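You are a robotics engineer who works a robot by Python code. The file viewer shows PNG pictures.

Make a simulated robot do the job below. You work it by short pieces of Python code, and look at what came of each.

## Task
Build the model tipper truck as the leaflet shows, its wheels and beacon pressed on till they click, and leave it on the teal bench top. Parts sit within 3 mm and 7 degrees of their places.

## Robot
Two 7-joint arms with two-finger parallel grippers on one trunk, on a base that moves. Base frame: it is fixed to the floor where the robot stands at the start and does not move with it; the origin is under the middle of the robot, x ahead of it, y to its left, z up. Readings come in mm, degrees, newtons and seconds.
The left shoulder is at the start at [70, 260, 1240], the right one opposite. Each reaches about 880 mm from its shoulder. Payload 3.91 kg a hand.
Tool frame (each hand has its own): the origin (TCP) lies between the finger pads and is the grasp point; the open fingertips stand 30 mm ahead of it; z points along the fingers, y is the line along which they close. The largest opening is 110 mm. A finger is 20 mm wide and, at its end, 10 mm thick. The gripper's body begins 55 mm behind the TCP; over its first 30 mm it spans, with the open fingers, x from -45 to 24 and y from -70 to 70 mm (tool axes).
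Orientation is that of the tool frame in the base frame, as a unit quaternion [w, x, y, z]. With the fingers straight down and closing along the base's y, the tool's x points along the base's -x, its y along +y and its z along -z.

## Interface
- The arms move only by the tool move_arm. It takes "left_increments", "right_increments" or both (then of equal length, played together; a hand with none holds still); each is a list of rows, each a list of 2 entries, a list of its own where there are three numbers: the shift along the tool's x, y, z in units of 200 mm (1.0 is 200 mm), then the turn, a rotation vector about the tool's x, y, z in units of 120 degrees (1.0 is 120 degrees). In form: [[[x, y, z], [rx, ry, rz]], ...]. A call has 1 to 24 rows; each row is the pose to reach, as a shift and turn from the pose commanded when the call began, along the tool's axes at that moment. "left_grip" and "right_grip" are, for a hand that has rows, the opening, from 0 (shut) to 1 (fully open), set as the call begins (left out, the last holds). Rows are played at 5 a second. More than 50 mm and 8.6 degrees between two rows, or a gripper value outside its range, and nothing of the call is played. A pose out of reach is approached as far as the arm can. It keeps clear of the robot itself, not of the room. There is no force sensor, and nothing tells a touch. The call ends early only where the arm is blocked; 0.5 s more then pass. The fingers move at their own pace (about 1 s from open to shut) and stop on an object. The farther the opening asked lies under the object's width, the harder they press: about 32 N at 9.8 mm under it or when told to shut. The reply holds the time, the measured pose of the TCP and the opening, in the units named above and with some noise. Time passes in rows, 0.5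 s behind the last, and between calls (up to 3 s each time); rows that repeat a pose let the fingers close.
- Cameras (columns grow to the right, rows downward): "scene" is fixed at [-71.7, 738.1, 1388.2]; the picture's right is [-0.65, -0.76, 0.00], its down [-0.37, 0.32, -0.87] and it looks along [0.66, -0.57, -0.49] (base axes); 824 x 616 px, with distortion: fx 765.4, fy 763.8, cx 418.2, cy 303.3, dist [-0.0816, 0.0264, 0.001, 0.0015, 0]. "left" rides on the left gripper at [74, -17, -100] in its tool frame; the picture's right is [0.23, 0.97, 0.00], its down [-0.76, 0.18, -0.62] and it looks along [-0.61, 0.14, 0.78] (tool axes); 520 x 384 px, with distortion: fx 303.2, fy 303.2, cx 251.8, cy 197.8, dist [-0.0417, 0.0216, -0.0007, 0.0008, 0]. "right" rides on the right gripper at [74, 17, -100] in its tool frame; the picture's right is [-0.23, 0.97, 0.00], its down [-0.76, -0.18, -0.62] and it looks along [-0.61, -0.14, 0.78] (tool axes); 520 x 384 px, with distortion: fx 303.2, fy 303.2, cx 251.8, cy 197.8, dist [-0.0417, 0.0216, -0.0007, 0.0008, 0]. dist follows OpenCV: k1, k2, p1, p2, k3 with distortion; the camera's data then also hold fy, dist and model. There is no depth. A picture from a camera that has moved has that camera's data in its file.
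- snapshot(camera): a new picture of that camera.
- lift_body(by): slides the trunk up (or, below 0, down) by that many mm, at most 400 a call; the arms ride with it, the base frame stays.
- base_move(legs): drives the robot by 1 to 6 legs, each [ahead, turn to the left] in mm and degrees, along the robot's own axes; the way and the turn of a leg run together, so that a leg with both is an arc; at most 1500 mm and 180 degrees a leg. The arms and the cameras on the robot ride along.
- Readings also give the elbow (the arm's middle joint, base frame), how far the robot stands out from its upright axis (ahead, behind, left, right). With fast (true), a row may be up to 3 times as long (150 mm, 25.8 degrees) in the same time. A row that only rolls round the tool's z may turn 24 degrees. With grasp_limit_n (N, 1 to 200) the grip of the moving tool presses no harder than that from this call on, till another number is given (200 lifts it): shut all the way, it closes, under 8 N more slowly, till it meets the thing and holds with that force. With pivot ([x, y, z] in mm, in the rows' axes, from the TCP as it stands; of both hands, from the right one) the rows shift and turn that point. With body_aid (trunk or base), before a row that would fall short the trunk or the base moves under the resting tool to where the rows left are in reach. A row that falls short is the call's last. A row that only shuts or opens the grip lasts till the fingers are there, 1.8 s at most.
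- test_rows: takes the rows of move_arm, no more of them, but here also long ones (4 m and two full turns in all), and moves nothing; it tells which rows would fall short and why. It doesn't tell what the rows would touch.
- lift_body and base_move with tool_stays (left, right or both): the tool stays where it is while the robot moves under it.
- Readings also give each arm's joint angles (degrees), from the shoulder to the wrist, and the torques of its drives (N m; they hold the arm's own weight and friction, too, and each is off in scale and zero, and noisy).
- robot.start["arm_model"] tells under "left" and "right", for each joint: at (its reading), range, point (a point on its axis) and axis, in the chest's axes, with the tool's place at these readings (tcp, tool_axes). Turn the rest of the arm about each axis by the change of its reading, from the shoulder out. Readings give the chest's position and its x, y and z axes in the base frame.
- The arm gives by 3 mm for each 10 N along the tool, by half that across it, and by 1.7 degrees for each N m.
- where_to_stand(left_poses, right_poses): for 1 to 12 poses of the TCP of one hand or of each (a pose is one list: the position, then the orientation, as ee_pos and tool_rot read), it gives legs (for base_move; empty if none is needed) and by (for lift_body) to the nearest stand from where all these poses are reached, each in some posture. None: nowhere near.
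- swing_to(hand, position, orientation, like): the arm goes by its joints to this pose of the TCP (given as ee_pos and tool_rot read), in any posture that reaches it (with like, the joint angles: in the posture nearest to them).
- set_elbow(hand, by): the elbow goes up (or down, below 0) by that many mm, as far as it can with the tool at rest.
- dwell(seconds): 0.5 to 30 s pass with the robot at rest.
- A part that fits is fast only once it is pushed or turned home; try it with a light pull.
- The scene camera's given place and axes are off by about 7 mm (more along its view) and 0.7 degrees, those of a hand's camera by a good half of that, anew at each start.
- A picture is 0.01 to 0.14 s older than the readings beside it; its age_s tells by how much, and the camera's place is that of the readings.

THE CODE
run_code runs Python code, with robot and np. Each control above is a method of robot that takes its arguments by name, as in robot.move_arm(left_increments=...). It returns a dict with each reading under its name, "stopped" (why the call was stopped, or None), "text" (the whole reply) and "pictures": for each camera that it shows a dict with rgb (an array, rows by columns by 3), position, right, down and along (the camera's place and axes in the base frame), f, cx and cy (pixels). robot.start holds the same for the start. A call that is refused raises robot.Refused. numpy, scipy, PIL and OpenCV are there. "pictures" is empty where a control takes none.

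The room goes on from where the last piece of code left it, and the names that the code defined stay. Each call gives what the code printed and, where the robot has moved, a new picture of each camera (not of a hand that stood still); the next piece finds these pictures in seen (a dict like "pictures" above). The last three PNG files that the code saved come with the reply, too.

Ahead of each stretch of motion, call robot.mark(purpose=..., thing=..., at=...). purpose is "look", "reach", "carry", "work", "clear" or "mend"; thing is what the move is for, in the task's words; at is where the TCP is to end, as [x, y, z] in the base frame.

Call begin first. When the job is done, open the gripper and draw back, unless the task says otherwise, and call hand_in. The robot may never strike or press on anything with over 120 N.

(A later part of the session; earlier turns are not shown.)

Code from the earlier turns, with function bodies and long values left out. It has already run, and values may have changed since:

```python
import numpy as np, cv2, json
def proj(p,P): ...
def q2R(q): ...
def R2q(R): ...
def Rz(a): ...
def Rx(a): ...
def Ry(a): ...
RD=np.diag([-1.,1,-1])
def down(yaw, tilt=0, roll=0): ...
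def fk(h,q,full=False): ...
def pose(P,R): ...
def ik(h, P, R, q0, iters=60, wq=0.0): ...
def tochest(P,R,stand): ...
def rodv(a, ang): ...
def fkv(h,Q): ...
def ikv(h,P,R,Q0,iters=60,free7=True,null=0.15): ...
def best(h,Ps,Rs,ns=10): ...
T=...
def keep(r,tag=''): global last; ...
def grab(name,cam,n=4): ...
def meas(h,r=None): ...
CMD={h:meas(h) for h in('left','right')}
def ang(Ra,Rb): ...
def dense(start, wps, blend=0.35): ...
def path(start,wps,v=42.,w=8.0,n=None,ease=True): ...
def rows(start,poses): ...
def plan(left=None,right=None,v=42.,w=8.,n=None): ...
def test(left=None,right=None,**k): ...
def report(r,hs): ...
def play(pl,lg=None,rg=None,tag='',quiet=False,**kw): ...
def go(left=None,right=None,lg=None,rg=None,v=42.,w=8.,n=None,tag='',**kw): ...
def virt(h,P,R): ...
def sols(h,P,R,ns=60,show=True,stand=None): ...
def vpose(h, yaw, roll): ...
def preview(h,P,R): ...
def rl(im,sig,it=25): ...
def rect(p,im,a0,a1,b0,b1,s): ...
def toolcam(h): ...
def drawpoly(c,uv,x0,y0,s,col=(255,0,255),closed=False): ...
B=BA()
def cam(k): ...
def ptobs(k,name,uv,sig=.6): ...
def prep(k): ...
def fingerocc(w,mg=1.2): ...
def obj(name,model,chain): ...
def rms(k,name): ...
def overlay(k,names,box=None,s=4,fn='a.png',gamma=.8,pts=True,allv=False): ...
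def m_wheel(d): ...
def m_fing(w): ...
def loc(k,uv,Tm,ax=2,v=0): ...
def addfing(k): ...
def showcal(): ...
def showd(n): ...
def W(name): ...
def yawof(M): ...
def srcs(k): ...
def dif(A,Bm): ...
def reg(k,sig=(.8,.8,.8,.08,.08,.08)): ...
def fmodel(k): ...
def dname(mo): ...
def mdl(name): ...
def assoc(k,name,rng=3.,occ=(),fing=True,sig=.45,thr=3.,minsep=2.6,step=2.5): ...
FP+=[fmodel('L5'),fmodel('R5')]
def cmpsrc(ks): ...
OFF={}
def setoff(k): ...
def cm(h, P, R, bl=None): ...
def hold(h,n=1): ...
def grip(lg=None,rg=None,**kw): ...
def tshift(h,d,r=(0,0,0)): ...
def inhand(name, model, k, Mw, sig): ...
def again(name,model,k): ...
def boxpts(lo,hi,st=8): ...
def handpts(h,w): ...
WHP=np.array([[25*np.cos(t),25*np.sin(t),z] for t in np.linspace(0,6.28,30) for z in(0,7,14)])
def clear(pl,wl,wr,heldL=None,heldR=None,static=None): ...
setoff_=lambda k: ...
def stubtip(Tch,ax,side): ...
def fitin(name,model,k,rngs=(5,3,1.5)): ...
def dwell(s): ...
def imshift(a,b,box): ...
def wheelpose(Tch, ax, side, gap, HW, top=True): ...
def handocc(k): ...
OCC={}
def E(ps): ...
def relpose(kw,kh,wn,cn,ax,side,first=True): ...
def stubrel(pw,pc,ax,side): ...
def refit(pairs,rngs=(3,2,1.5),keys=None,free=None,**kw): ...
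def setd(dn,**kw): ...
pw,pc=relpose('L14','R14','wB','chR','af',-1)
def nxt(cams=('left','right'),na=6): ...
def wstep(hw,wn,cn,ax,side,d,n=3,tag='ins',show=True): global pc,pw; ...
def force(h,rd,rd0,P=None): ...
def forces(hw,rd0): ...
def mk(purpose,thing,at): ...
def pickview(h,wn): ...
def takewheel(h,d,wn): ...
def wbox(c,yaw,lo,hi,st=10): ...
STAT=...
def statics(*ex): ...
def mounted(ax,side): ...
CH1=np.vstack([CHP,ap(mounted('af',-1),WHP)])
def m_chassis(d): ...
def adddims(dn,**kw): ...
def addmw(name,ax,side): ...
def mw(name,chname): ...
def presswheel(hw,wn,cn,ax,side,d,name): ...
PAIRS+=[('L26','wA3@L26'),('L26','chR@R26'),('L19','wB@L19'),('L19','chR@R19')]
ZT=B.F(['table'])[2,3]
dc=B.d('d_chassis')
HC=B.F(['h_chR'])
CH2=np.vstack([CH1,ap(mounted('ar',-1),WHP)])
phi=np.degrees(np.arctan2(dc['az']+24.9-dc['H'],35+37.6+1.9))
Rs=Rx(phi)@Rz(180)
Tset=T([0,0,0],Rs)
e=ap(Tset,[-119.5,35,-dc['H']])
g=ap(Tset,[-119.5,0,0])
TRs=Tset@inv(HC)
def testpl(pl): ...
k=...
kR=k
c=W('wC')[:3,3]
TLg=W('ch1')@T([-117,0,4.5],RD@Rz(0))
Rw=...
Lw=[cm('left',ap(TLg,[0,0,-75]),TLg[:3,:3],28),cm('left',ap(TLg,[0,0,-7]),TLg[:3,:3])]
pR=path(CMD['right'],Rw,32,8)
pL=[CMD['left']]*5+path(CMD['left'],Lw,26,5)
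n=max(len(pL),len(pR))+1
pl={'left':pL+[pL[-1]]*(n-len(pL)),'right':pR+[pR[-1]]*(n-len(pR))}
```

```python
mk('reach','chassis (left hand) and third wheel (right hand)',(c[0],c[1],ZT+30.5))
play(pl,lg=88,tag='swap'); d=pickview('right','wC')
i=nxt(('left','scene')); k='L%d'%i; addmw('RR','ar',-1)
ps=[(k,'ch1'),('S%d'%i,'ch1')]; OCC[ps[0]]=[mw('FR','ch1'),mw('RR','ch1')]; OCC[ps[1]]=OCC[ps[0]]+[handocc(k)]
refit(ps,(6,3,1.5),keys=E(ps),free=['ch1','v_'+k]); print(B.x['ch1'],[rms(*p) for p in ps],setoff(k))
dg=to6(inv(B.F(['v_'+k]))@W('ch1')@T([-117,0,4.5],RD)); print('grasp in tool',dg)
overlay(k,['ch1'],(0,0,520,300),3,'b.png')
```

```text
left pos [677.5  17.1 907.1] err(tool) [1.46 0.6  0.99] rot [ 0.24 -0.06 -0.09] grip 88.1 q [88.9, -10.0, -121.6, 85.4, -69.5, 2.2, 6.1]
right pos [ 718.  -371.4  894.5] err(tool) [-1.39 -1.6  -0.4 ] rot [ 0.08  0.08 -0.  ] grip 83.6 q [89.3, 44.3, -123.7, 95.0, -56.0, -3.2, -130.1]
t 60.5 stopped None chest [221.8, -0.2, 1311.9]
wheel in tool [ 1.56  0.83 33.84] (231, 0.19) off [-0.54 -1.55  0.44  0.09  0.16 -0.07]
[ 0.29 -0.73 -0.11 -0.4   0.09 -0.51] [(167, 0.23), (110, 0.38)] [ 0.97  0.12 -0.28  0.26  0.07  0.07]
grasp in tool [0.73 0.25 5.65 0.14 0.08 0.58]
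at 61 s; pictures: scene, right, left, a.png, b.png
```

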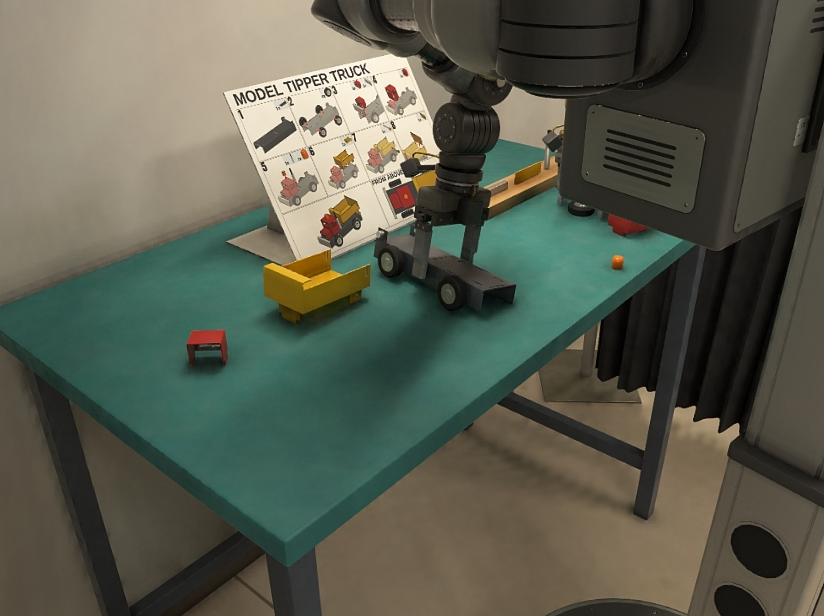

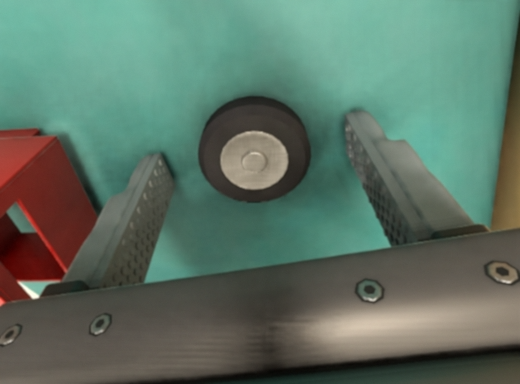

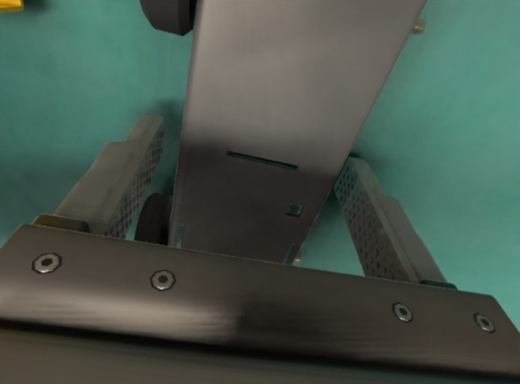

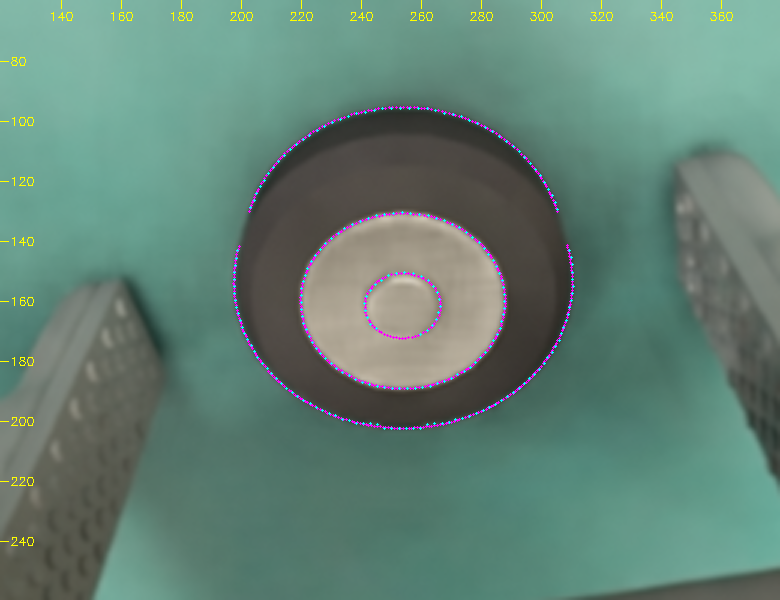

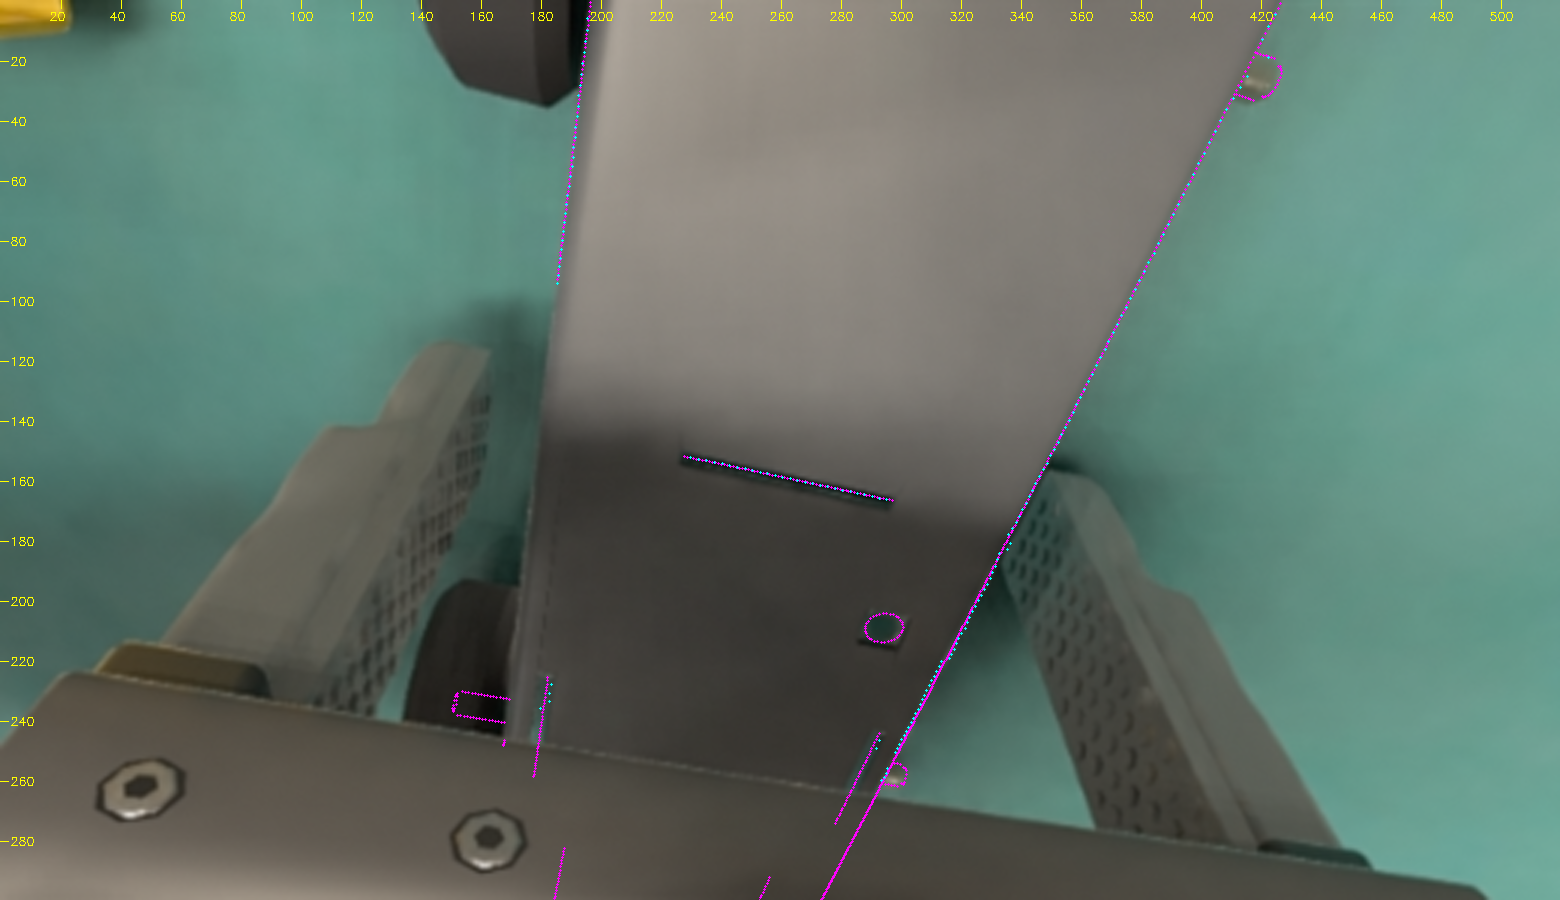

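```python
play({'left':[tshift('left',(.7,.25,5.),(0,0,.5))],'right':[tshift('right',(d[0]*.7,d[1],d[2]-30.3))]},tag='low',quiet=True)
play({'left':hold('left'),'right':hold('right')},lg=0,rg=0,tag='close')
i=nxt(); kl,kr='L%d'%i,'R%d'%i
B.frame('h_wC',T([0,0,30.6],np.diag([1.,-1,-1])),[2,.5,2,.3,.7,0]); fitin('wC','wheel',kr)
B.frame('h_chL',T([0,0,4.8],RD)@T([117,0,0],np.eye(3)),[2,.5,2,.3,1,.3]); p=again('chL','chassis',kl); OCC[p]=[mw('FR',p[1]),mw('RR',p[1])]; fitin('chL','chassis',kl); PAIRS+=[p,(kr,'wC@'+kr)]
HC=B.F(['h_chL']); HW=B.F(['h_wC'])
PLh,RLh=np.array([690,45,965.]),vpose('left',180,-45); Tch=T(PLh,RLh)@HC
Pa,Ra=wheelpose(Tch,'ar',1,48,HW); Pb,Rb=wheelpose(Tch,'ar',1,14,HW); print(Pa,Pb)
OFF['left']=np.array([1.5,0,0,0,.1,0]); OFF['right']=np.array([0,0,.5,0,0,0])
P0,R0_=CMD['left']; P1,R1_=CMD['right']
Lw=[(P0+[0,0,45],R0_,20),cm('left',PLh,RLh)]
Rw=[(P1+[0,0,75],R1_,30),cm('right',Pa+[-5,-15,0],Ra,25),cm('right',Pa,Ra,12),cm('right',Pb,Rb)]
pR=path(CMD['right'],Rw,22,7); pL=path(CMD['left'],Lw,20,7); n=max(len(pL),len(pR))+1
pl={'left':pL+[pL[-1]]*(n-len(pL)),'right':pR+[pR[-1]]*(n-len(pR))}
clear(pl,70,50,ap(HC,CH2),ap(HW,WHP),statics('truck')); testpl(pl)
```

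```text
left pos [677.7  15.8 903.3] err(tool) [ 0.95  2.32 -0.52] rot [ 0.11 -0.12 -0.01] grip 69.5 q [88.5, -9.9, -121.9, 84.8, -69.0, 2.1, 5.1]
right pos [ 721.5 -370.2  890.1] err(tool) [-1.28  1.07  0.46] rot [0.24 0.08 0.16] grip 49.2 q [88.7, 43.9, -123.6, 94.4, -55.6, -3.3, -130.2]
t 62.4 stopped None chest [221.8, -0.5, 1311.9]
R30 wC in tool [ 0.23 -0.05 29.96] rot [-0.23  0.12  0.  ] (199, 0.19)
L30 chL in tool [-117.25   -0.12    6.88] rot [-0.04  0.45 -0.04] (139, 0.23)
[ 758.96  -62.68 1035.41] [ 758.99  -38.62 1011.38]
LR gap / height L / height R / static L,R
[[201 202 212 217 216 212 210 208 205 187 167 145 125 105  87  72  61  48  31  25  25]
 [  8  27  35  35  33  31  30  29  29  30  31  31  31  31  31  31  31  31  31  31  31]
 [ 12  34  56  73  81  84  88  93  97 101 105 110 115 119 124 129 134 133 119 112 112]
 [ 56  56  57  57  55  51  46  37  28  20  17  17  17  17  17  17  17  17  17  17  17]
 [ 18  38  39  42  47  53  67  82  80  79  80  89 102 119 127 133 142 140 130 126 126]]
21 rows: every row is in reach
at 62 s; pictures: scene, right, left
```

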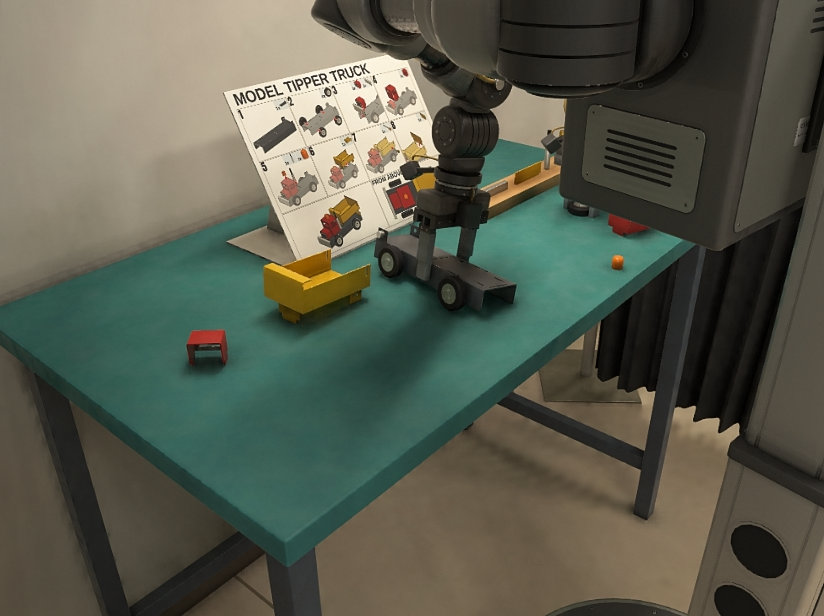

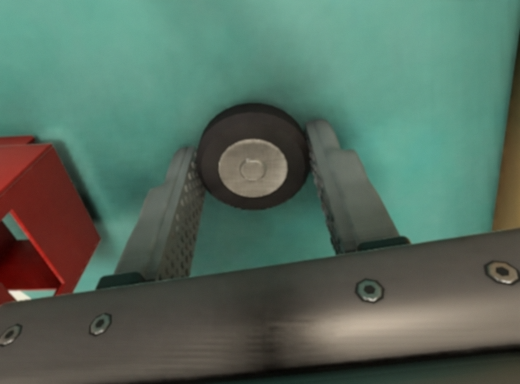

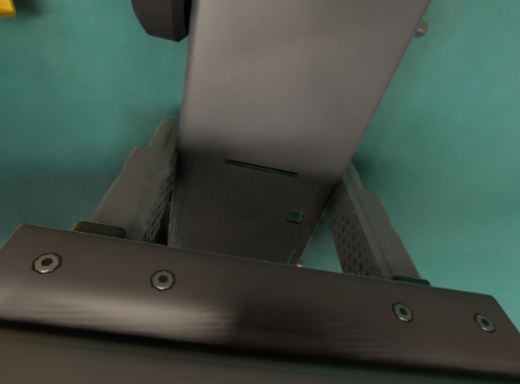

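```python
PLh=np.array([685,20,975.]); Tch=T(PLh,RLh)@HC
Pa,Ra=wheelpose(Tch,'ar',1,48,HW); Pb,Rb=wheelpose(Tch,'ar',1,14,HW)
Lw=[(P0+[0,0,50],R0_,20),cm('left',PLh,RLh)]
Rw=[(P1+[0,0,75],R1_,30),cm('right',Pa+[-5,-15,0],Ra,25),cm('right',Pa,Ra,12),cm('right',Pb,Rb)]
def both(pL,pR,extra=1):
    n=max(len(pL),len(pR))+extra; return {'left':pL+[pL[-1]]*(n-len(pL)),'right':pR+[pR[-1]]*(n-len(pR))}
pl=both(path(CMD['left'],Lw,20,7),path(CMD['right'],Rw,22,7))
clear(pl,70,50,ap(HC,CH2),ap(HW,WHP),statics('truck'))
if testpl(pl):
    mk('carry','wheel to the rear left axle',wheelpose(Tch,'ar',1,-10,HW)[0]); play(pl,tag='toV2')
    d=wstep('right','wC','chL','ar',1,None)
    kh=pc[1].split('@')[1]; overlay(kh,[pc[1]],(380,0,520,120),6,'b.png',gamma=.5,pts=False); print(proj(cam(kh),W(pw[1])[:3,3]))
```

```text
LR gap / height L / height R / static L,R
[[201 201 207 210 207 202 197 194 186 165 144 123 103  85  71  61  48  31  25  25]
 [  9  28  40  41  40  39  38  37  38  40  41  41  41  41  41  41  41  41  41  41]
 [ 12  34  56  74  82  87  92  97 103 108 114 120 126 132 138 144 143 129 122 122]
 [ 56  56  59  62  64  65  60  52  44  37  35  35  35  35  35  35  35  35  35  35]
 [ 18  38  39  42  47  53  67  84  85  85  88  97 110 127 136 142 147 142 138 138]]
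20 rows: every row is in reach
left pos [684.   18.7 975.2] err(tool) [0.5  1.06 0.78] rot [-0.03 -0.18 -0.11] grip 69.5 q [78.5, 29.8, -106.0, 107.7, -28.5, -2.2, -20.4]
right pos [ 754.9  -65.6 1022.8] err(tool) [-0.05  0.91 -2.75] rot [-0.03 -0.06 -0.02] grip 49.2 q [83.6, 33.0, -101.4, 98.4, -35.0, 11.7, -113.9]
t 66.6 stopped None chest [222.1, -1.0, 1316.4]
stub tip - wheel face (tool) [-0.31 -2.17 13.97] stub axis [ 0.19 -0.07] wheel axis [-0.76  0.24] (182, 0.18) (330, 0.3)
R31 wheel in tool [ 0.08 -0.05 30.05] grip 49.2 69.5
  R31 read-cmd [-0.05  0.91 -2.75] cam-cmd [-0.11  2.06 -2.85] [-0.13 -0.05  0.03] tq [21.79, 1.07, 10.08, -0.33, 1.48, 0.23, -0.04]
  L31 read-cmd [-0.78  0.49 -1.06] cam-cmd [ 0.41  0.82 -0.53] [ 0.13 -0.    0.19] tq [15.96, 1.66, 6.89, 1.73, 1.82, 0.09, 0.01]
[[462.99  33.49]]
at 67 s; pictures: scene, right, left, a.png, b.png
```

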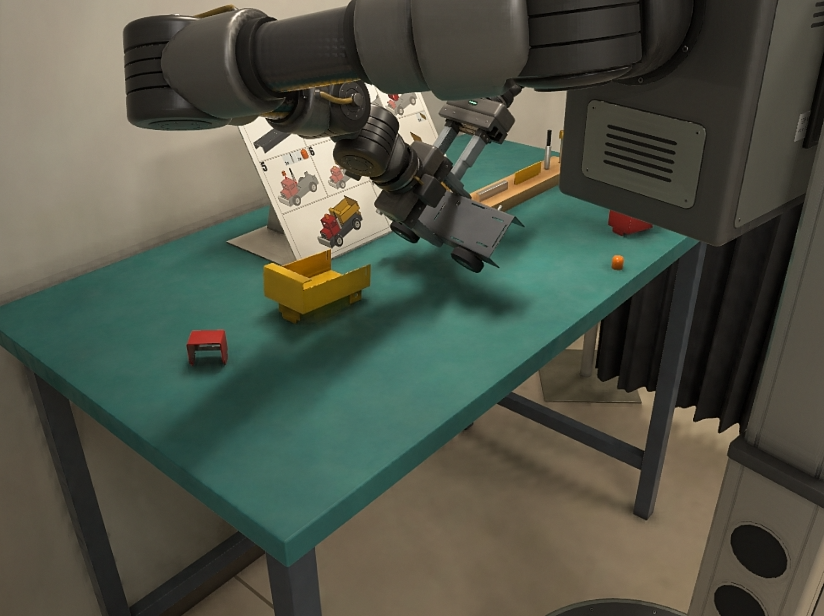

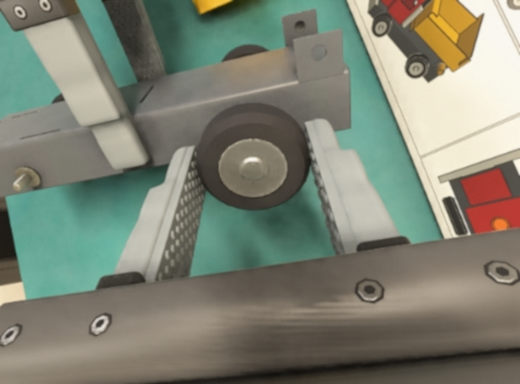

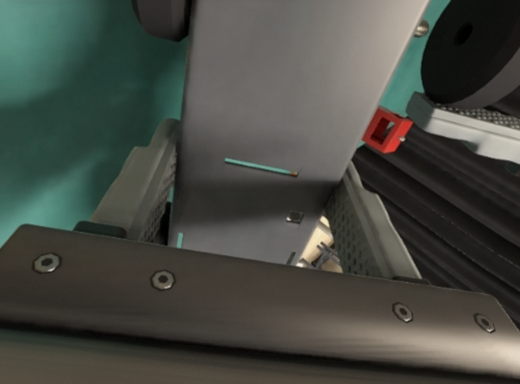

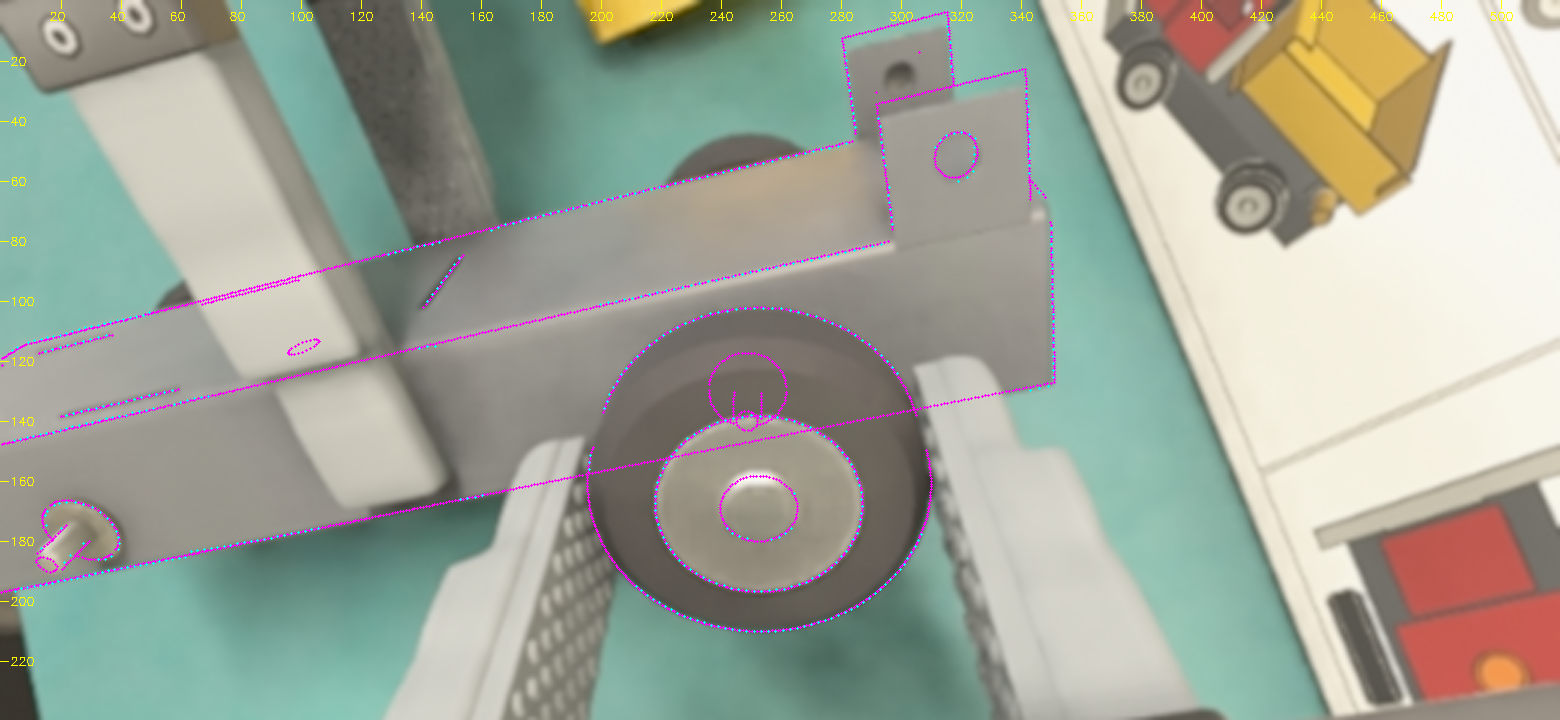

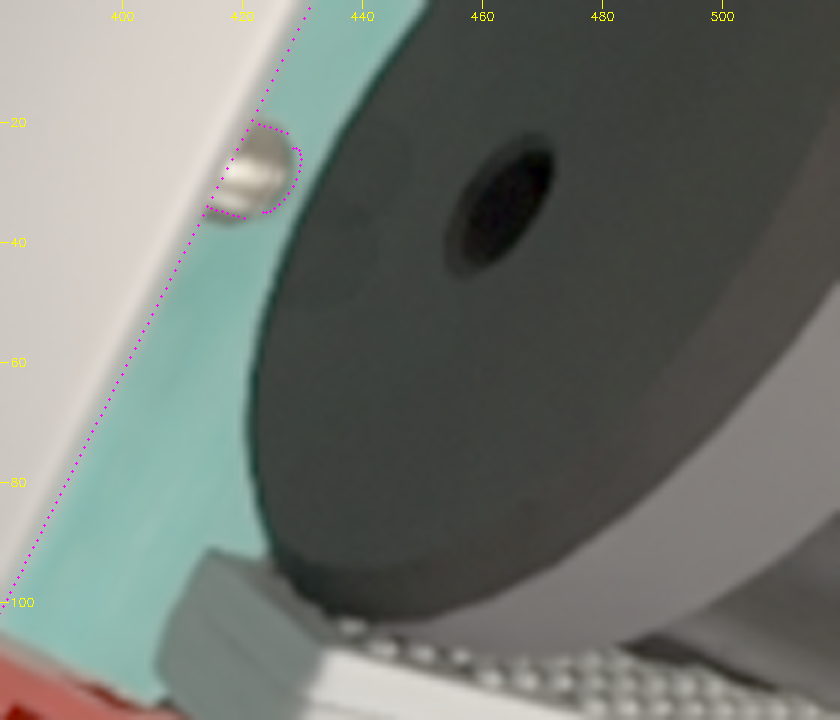

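```python
setd('d_chassis',lh=(17.7,.5)); PAIRS+=[pw,pc]; refit(PAIRS+FP,(1.5,)); showd('d_chassis'); d=stubrel(pw,pc,'ar',1)
mk('work','press the wheel onto the rear left axle',wheelpose(W(pc[1]),'ar',1,-10,HW)[0])
d=wstep('right','wC','chL','ar',1,(d[0]-.4,d[1],d[2]-2.5),n=3,show=False)
kh=pc[1].split('@')[1]; overlay(kh,[pc[1]],(380,0,520,120),6,'b.png',gamma=.5,pts=False); print(proj(cam(kh),W(pw[1])[:3,3]))
```

```text
d_chassis {'L': '240.18(0.29)', 'W': '70.04(0.15)', 'H': '31.79(0.07)', 'rb': '3.26(0.19)', 'lw': '22.10(0.07)', 'lh': '17.87(0.08)', 'af': '47.86(0.22)', 'ar': '185.96(0.28)', 'az': '20.80(0.10)', 'sr': '2.38(0.08)', 'kt': '1.94(0.17)', 'kr': '6.94(0.07)', 'ny': '21.08(0.11)', 'cy': '28.91(0.07)', 'bx': '4.32(0.15)', 'tx': '126.31(0.20)', 'hx': '226.23(0.27)', 'hz': '10.07(0.10)', 'hr': '3.31(0.07)', 'ul': '7.11(0.33)', 'ur': '5.78(0.07)'}
stub tip - wheel face (tool) [-0.53 -2.42 13.9 ] stub axis [ 0.17 -0.1 ] wheel axis [-0.45  0.32] (182, 0.18) (362, 0.25)
stub tip - wheel face (tool) [-0.34  1.54  2.28] stub axis [ 0.23 -0.15] wheel axis [-0.78  0.21] (182, 0.22) (356, 0.29)
R32 wheel in tool [ 0.06 -0.05 30.21] grip 49.2 69.5
  R32 read-cmd [ 1.97 -1.07 -0.65] cam-cmd [ 1.23  1.73 -1.67] [-0.15 -0.11  0.  ] tq [22.07, 1.33, 10.34, -0.24, 1.46, 0.2, -0.02]
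  L32 read-cmd [-0.57  0.7  -0.85] cam-cmd [ 0.55  1.13 -0.28] [ 0.14 -0.01  0.18] tq [15.43, 1.04, 6.83, 1.79, 1.85, 0.15, -0.02]
[[429.13  35.91]]
at 68 s; pictures: scene, right, b.png
```

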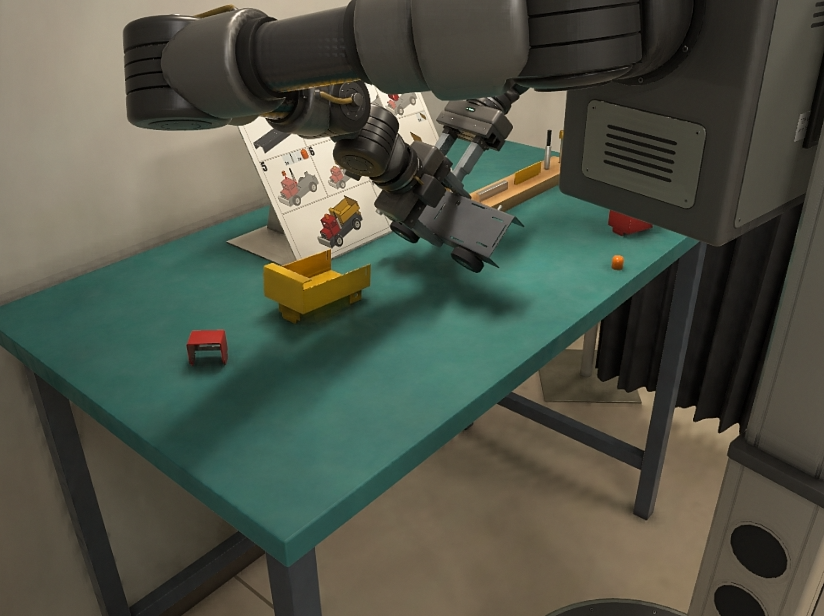

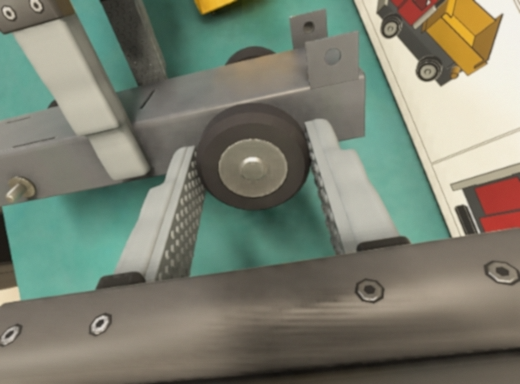

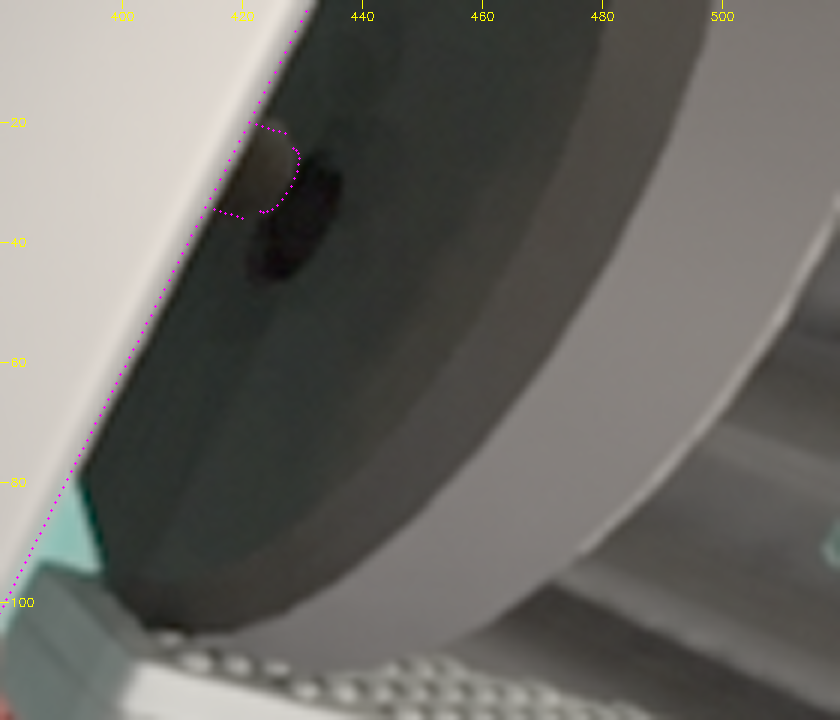

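```python
def presswheel(hw,wn,cn,ax,side,d,name,bias=(.3,0)):
    rd0=dict(last); lat=.75*(d[:2]-bias)
    play({hw:[tshift(hw,(*lat,z)) for z in np.r_[d[2]*.3,d[2]*.8,d[2]+2,d[2]+5,d[2]+7.5]]},tag='ins',quiet=True)
    d=wstep(hw,wn,cn,ax,side,None,show=False); forces(hw,rd0)
    if d[2]>-4.5: print('BLOCKED'); return d
    d=wstep(hw,wn,cn,ax,side,(0,0,d[2]+10.4+15),n=6,show=False); forces(hw,rd0)
    if d[2]>-9.3: print('NOT HOME'); return d
    mk('work','light pull to check the '+name,meas(hw)[0]-CMD[hw][1][:,2]*10)
    d=wstep(hw,wn,cn,ax,side,(0,0,-21.5),n=5); forces(hw,rd0); return d
d=presswheel('right','wC','chL','ar',1,d,'rear left wheel')
```

```text
stub tip - wheel face (tool) [ 1.07  0.29 -7.67] stub axis [ 0.18 -0.25] wheel axis [-0.82  0.17] (183, 0.23) (330, 0.32)
R33 wheel in tool [ 0.02 -0.06 30.23] grip 49.2 69.5
  R33 read-cmd [ 1.08 -0.15  0.25] cam-cmd [ 0.37  0.56 -1.78] [-0.27  0.01  0.01] tq [21.49, 0.61, 9.74, -0.09, 1.28, 0.42, -0.07]
  L33 read-cmd [-0.71  0.29 -0.57] cam-cmd [ 0.39  0.64 -0.03] [0.15 0.06 0.29] tq [16.21, 0.7, 7.04, 1.27, 2.17, -0.06, 0.01]
  F left [-1.23  1.63 -0.74]
  F right [-0.24 -0.95  1.14]
stub tip - wheel face (tool) [  0.68   0.05 -10.62] stub axis [ 1.2 -1.2] wheel axis [ 0.02 -0.18] (180, 0.18) (305, 0.32)
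R34 wheel in tool [ 0.05 -0.08 29.88] grip 49.2 69.5
  R34 read-cmd [-0.42  0.83 -5.39] cam-cmd [ 0.07  1.89 -6.63] [0.2  0.02 0.04] tq [17.81, -4.22, 8.02, 0.96, 1.37, 0.14, -0.06]
  L34 read-cmd [-0.08  0.19  6.01] cam-cmd [1.25 1.27 6.9 ] [1.51 1.12 0.17] tq [19.81, -5.69, 11.54, 4.29, 5.82, 0.96, -0.79]
  F left [ -6.19   2.8  -13.86]
  F right [-0.15  0.03 15.12]
stub tip - wheel face (tool) [  0.86  -0.18 -10.64] stub axis [-0.12 -0.32] wheel axis [-0.83 -0.12] (182, 0.18) (310, 0.31)
R35 wheel in tool [-0.02 -0.1  29.86] grip 49.2 69.5
  R35 read-cmd [-0.12 -0.25  1.82] cam-cmd [-0.09  0.9   0.97] [-0.75 -0.01  0.01] tq [23.42, 3.55, 10.15, -0.14, 0.74, 0.54, -0.02]
  L35 read-cmd [-1.14  1.49 -4.95] cam-cmd [ 0.21  1.97 -3.32] [-0.34 -0.25  0.31] tq [14.47, 5.34, 5.62, 0.63, 0.49, -0.43, 0.03]
  F left [ 6.68 -1.28  5.65]
  F right [-1.56 -2.46 -7.34]
at 72 s; pictures: scene, right, left, a.png
```

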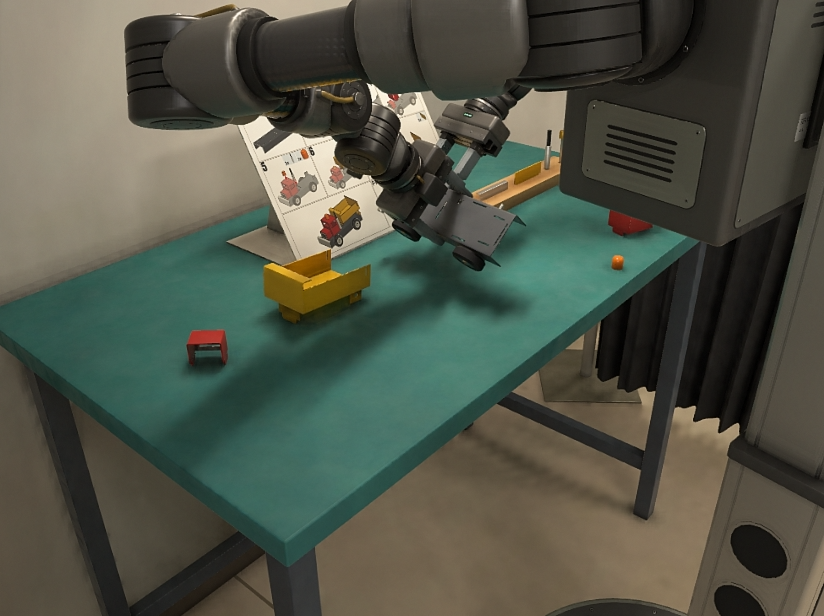

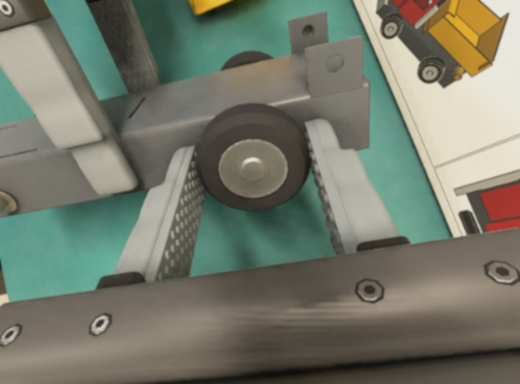

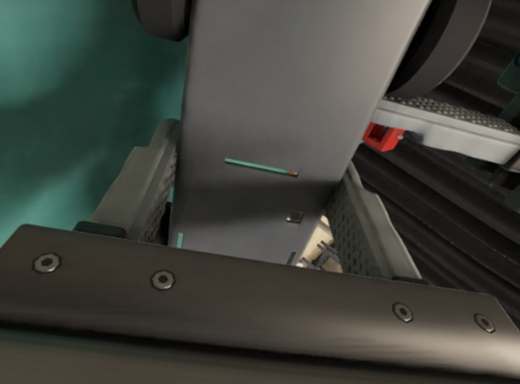

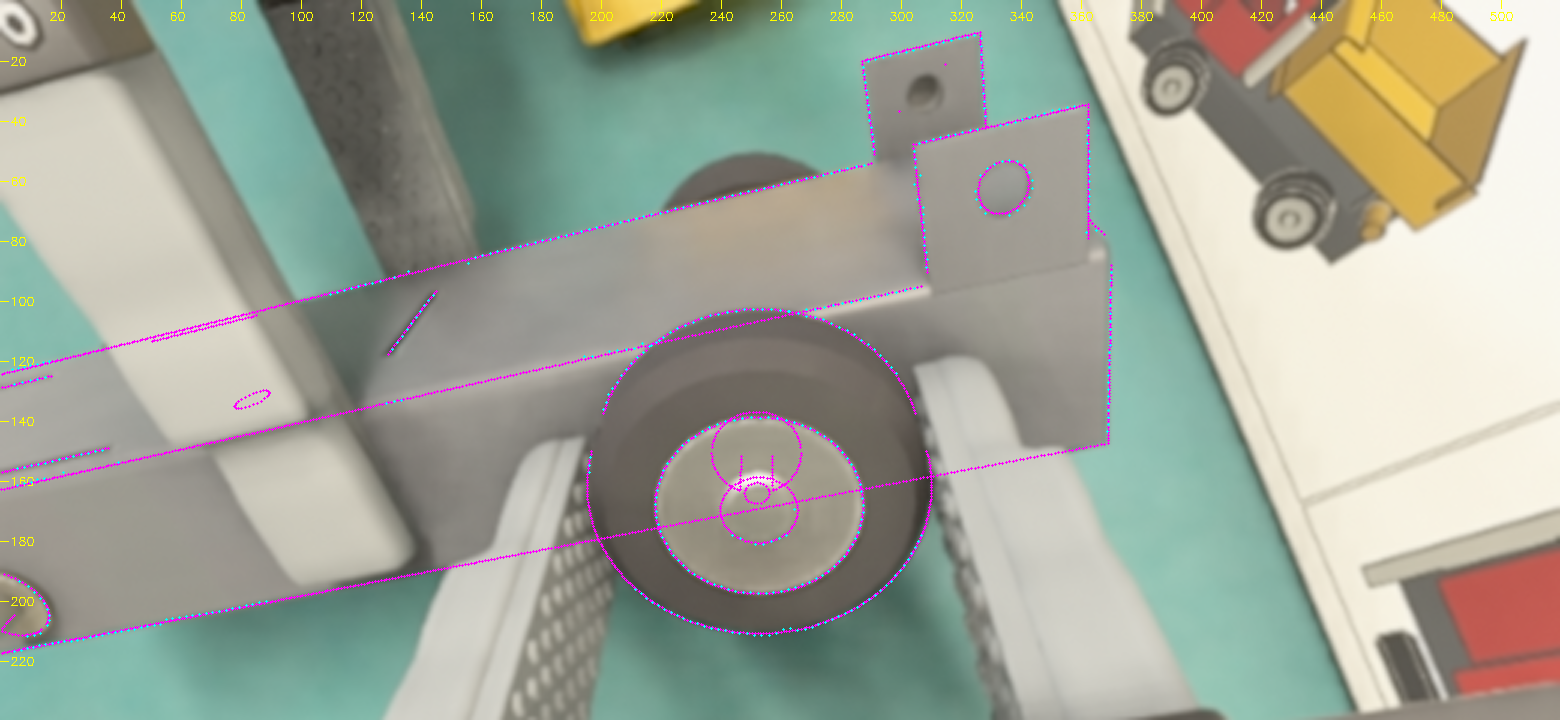

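```python
PAIRS+=[pw,pc]; dd=W('wD')[:3,3]; OFF['right']=np.array([0,-.5,.5,0,0,0])
mk('clear','rear left wheel',meas('right')[0]-CMD['right'][1][:,2]*40)
Rw=[tshift('right',(0,0,-45))+(20,),cm('right',(dd[0],dd[1]+10,ZT+95),down(235),35),cm('right',(dd[0],dd[1],ZT+34),down(235))]
pl={'right':path(CMD['right'],Rw,40,8)}; clear(pl,70,68,ap(HC,CH2),None,statics('truck'))
if testpl(pl):
    play({'right':[tshift('right',(0,0,4))]*2},rg=68,tag='open',quiet=True)
    pl={'right':path(CMD['right'],Rw,40,8)}; pl['right']+=[pl['right'][-1]]
    mk('reach','fourth wheel',(dd[0],dd[1],ZT+30.5)); play(pl,tag='toD'); d=pickview('right','wD')
```

```text
LR gap / height L / height R / static L,R
[[ 22  54  80 112 147 182 218 255 285 310 337 366 396 423 432 434]
 [ 41  41  41  41  41  41  41  41  41  41  41  41  41  41  41  41]
 [133 147 139 131 123 115 108 101  94  88  82  76  70  55  20   4]
 [ 35  35  35  35  35  35  35  35  35  35  35  35  35  35  35  35]
 [133 138 127  97  78  75  74  74  62  65  69  78  80  79  58  49]]
16 rows: every row is in reach
right pos [ 737.2 -553.2  893.6] err(tool) [-0.33 -1.51  0.5 ] rot [-0.05  0.1   0.08] grip 68.3 q [87.3, 53.7, -124.3, 68.9, -54.9, 10.9, -125.9]
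t 76.4 stopped None chest [222.3, 0.6, 1314.2]
wheel in tool [ 1.05  0.48 33.96] (235, 0.17) off [-0.39 -0.67  0.39  0.03 -0.01 -0.04]
at 76 s; pictures: scene, right, a.png
```

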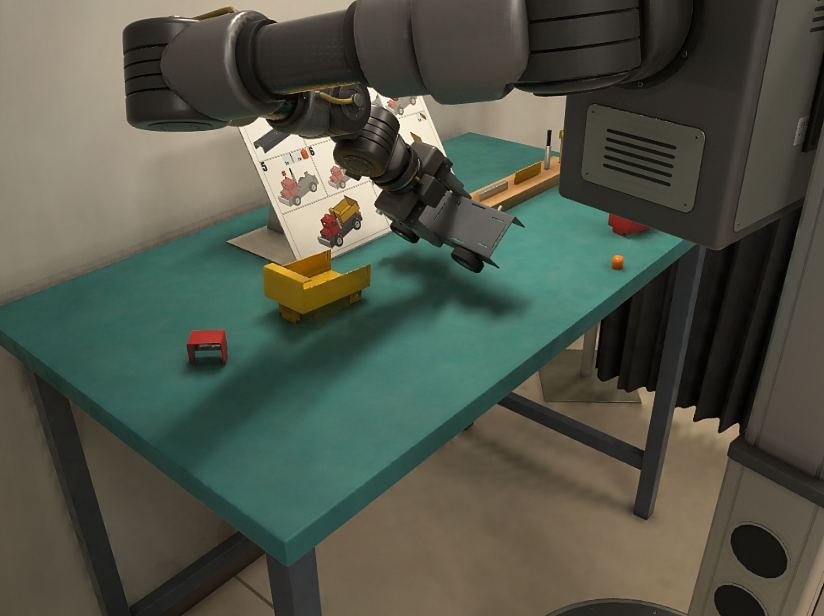

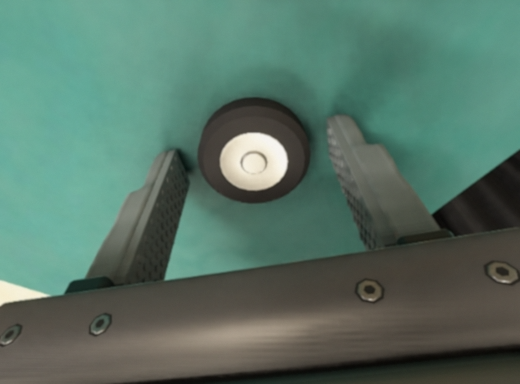

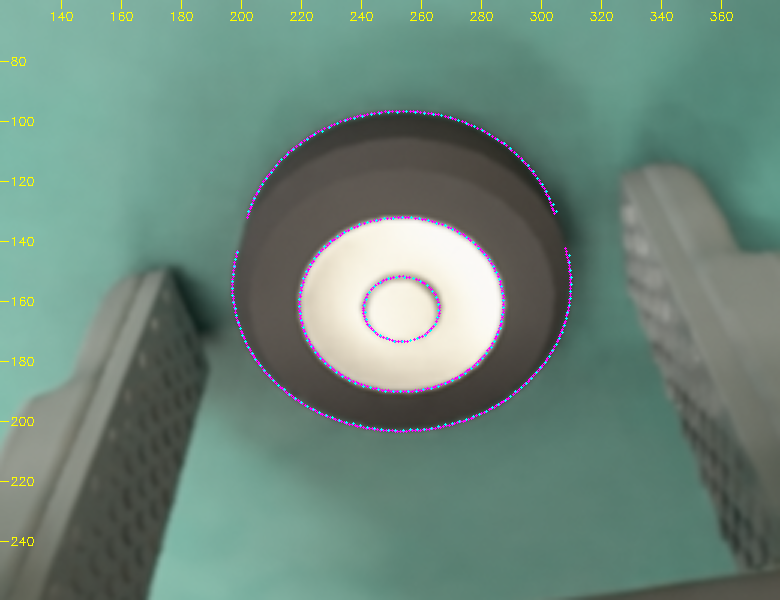

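```python
takewheel('right',d*[.7,.7,1],'wD'); HW=B.F(['h_wD'])
if last['right_grip_width']>47:
    Tch=W('chL@L32'); OFF['right']=np.array([0,-.5,1.5,0,0,0])
    Pa,Ra=wheelpose(Tch,'af',1,48,HW); Pb,Rb=wheelpose(Tch,'af',1,14,HW); P1,R1_=CMD['right']
    Rw=[(P1+[0,5,125],R1_,45),cm('right',Pa+[5,-25,0],Ra,30),cm('right',Pa,Ra,12),cm('right',Pb,Rb)]
    pl={'right':path(CMD['right'],Rw,30,7)}; pl['right']+=[pl['right'][-1]]; CH3=np.vstack([CH2,ap(mounted('ar',1),WHP)])
    clear(pl,70,50,ap(HC,CH3),ap(HW,WHP),statics('truck'))
    if testpl(pl):
        mk('carry','wheel to the front left axle',wheelpose(Tch,'af',1,-10,HW)[0]); play(pl,tag='toStub'); addmw('RL','ar',1)
        d=wstep('right','wD','chL','af',1,None)
```

```text
right pos [ 739.2 -553.5  889.2] err(tool) [-0.16 -0.04  1.24] rot [-0.05  0.1   0.08] grip 48.7 q [86.7, 53.3, -124.2, 68.3, -54.5, 11.0, -126.0]
t 78.0 stopped None chest [222.5, 0.2, 1314.2]
R37 wD in tool [ 0.61 -0.02 30.31] rot [-0.13 -0.17  0.  ] (198, 0.21)
LR gap / height L / height R / static L,R
[[415 416 419 421 409 388 367 347 329 303 276 249 224 199 174 148 121  96  74  57  33  25  25]
 [ 41  41  41  41  41  41  41  41  41  41  41  41  41  41  41  41  41  41  41  41  41  41  41]
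 [ 16  45  75 103 122 126 127 127 128 129 131 132 133 135 136 138 140 142 144 145 130 121 121]
 [ 35  35  35  35  35  35  35  35  35  35  35  35  35  35  35  35  35  35  35  35  35  35  35]
 [ 55  76  95 111 113 108  88  72  63  59  57  57  67  86 110 128 140 155 168 174 169 164 164]]
23 rows: every row is in reach
right pos [ 613.9  -64.6 1019.3] err(tool) [-0.81 -1.69  0.36] rot [-0.29 -0.01  0.04] grip 48.7 q [82.4, 39.7, -106.2, 127.4, -30.7, -10.1, -104.6]
t 83.0 stopped None chest [222.1, 0.0, 1316.0]
stub tip - wheel face (tool) [ 0.81  0.38 12.3 ] stub axis [ 0.14 -0.15] wheel axis [-0.66 -0.08] (180, 0.14) (251, 0.19)
R38 wheel in tool [ 0.38 -0.12 30.52] grip 48.7 69.5
  R38 read-cmd [-0.81 -1.69  0.36] cam-cmd [-1.33 -0.34 -0.78] [-0.28 -0.15  0.02] tq [18.45, 1.67, 9.21, 1.13, 1.48, 0.2, -0.01]
  L38 read-cmd [-0.56  1.4  -1.41] cam-cmd [-1.19  0.46 -0.91] [ 0.02 -0.01  0.09] tq [15.94, 1.56, 6.58, 1.87, 1.8, 0.08, 0.04]
at 83 s; pictures: scene, right, a.png
```

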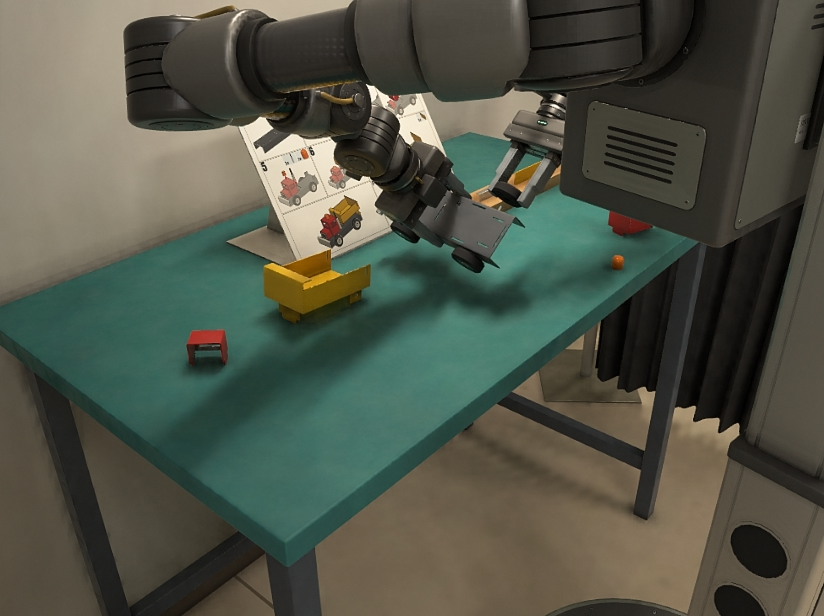

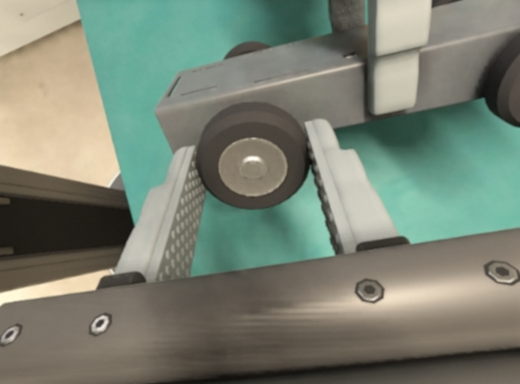

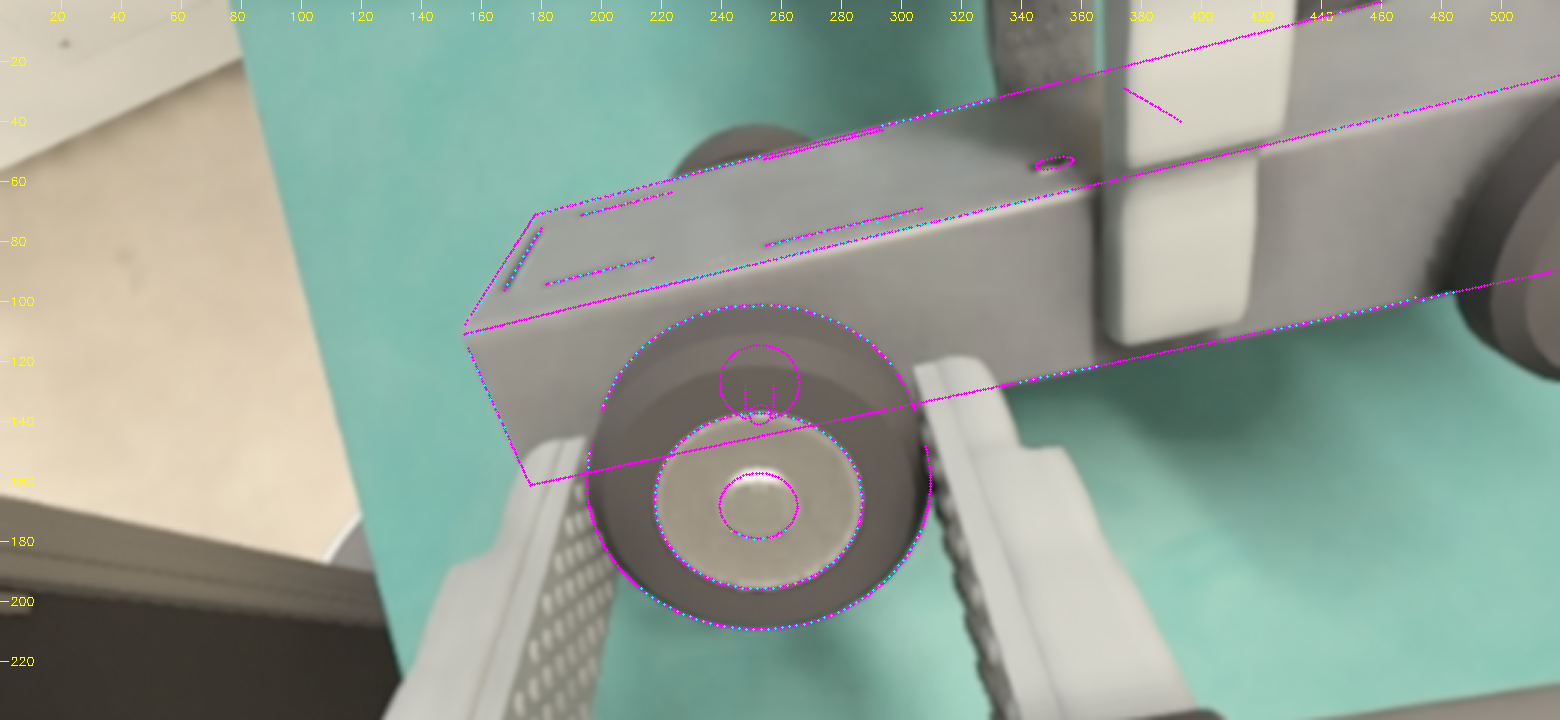

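```python
PAIRS+=[pw,pc]
mk('work','press the wheel onto the front left axle',wheelpose(W(pc[1]),'af',1,-10,HW)[0])
d=wstep('right','wD','chL','af',1,(.1,.2,d[2]-2.8),n=3,show=False)
if np.linalg.norm(d[:2]-[.5,0])<2: d=presswheel('right','wD','chL','af',1,d,'front left wheel',bias=(.5,0))
```

```text
stub tip - wheel face (tool) [ 0.82 -1.14  3.66] stub axis [ 0.21 -0.18] wheel axis [-0.69 -0.09] (180, 0.17) (272, 0.26)
R39 wheel in tool [ 0.41 -0.11 30.45] grip 48.7 69.5
  R39 read-cmd [0.13 1.   0.13] cam-cmd [-0.89  0.77 -0.93] [-0.31 -0.2   0.05] tq [17.69, 1.35, 9.0, 0.94, 1.61, 0.04, -0.07]
  L39 read-cmd [-0.06  1.9  -0.78] cam-cmd [0.28 1.51 0.91] [ 0.07 -0.07  0.12] tq [15.47, 1.17, 6.88, 2.02, 1.92, 0.17, -0.03]
stub tip - wheel face (tool) [ 0.95 -0.18 -7.99] stub axis [ 0.2  -0.09] wheel axis [-0.76 -0.08] (181, 0.18) (265, 0.34)
R40 wheel in tool [ 0.36 -0.12 30.49] grip 48.7 69.5
  R40 read-cmd [-1.42  1.05 -0.43] cam-cmd [-1.7   1.25 -0.54] [-0.2  -0.1   0.03] tq [17.63, 1.12, 8.98, 0.65, 1.5, 0.06, -0.09]
  L40 read-cmd [-0.27  1.9  -1.13] cam-cmd [0.13 1.5  0.62] [ 0.05 -0.05  0.06] tq [15.29, 1.73, 6.91, 2.07, 1.91, 0.21, -0.01]
  F left [0.79 0.05 0.15]
  F right [-0.3   0.03  0.5 ]
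stub tip - wheel face (tool) [  0.6    0.13 -10.67] stub axis [1.19 0.69] wheel axis [0.22 0.18] (180, 0.17) (251, 0.37)
R41 wheel in tool [ 0.43 -0.14 30.32] grip 48.7 69.5
  R41 read-cmd [-0.19  0.13 -4.27] cam-cmd [ 0.84  0.97 -6.17] [-0.54 -0.09  0.31] tq [16.26, -2.39, 8.79, -0.42, 2.22, -0.34, -0.15]
  L41 read-cmd [-0.44  2.49  6.79] cam-cmd [1.4  2.28 7.12] [-1.04  1.   -0.04] tq [17.71, -6.93, 10.94, 6.64, 5.8, 1.96, 1.01]
  F left [ -5.98  -4.97 -15.68]
  F right [ 1.61  2.38 13.76]
stub tip - wheel face (tool) [  0.52  -0.15 -10.1 ] stub axis [0.04 0.52] wheel axis [-0.67  0.11] (181, 0.21) (254, 0.32)
R42 wheel in tool [ 0.45 -0.09 30.21] grip 48.7 69.5
  R42 read-cmd [-0.01 -0.36  3.65] cam-cmd [-1.41  0.91  2.17] [ 0.45 -0.41  0.2 ] tq [19.52, 2.83, 9.94, 2.15, 1.52, 0.31, -0.15]
  L42 read-cmd [-1.05  0.41 -4.88] cam-cmd [-0.07 -0.63 -4.29] [ 0.06 -0.43  0.03] tq [14.15, 5.03, 5.03, -0.31, 0.25, -0.55, -0.15]
  F left [2.64 2.4  6.72]
  F right [ 0.28 -1.39 -9.27]
at 88 s; pictures: scene, right, a.png
```

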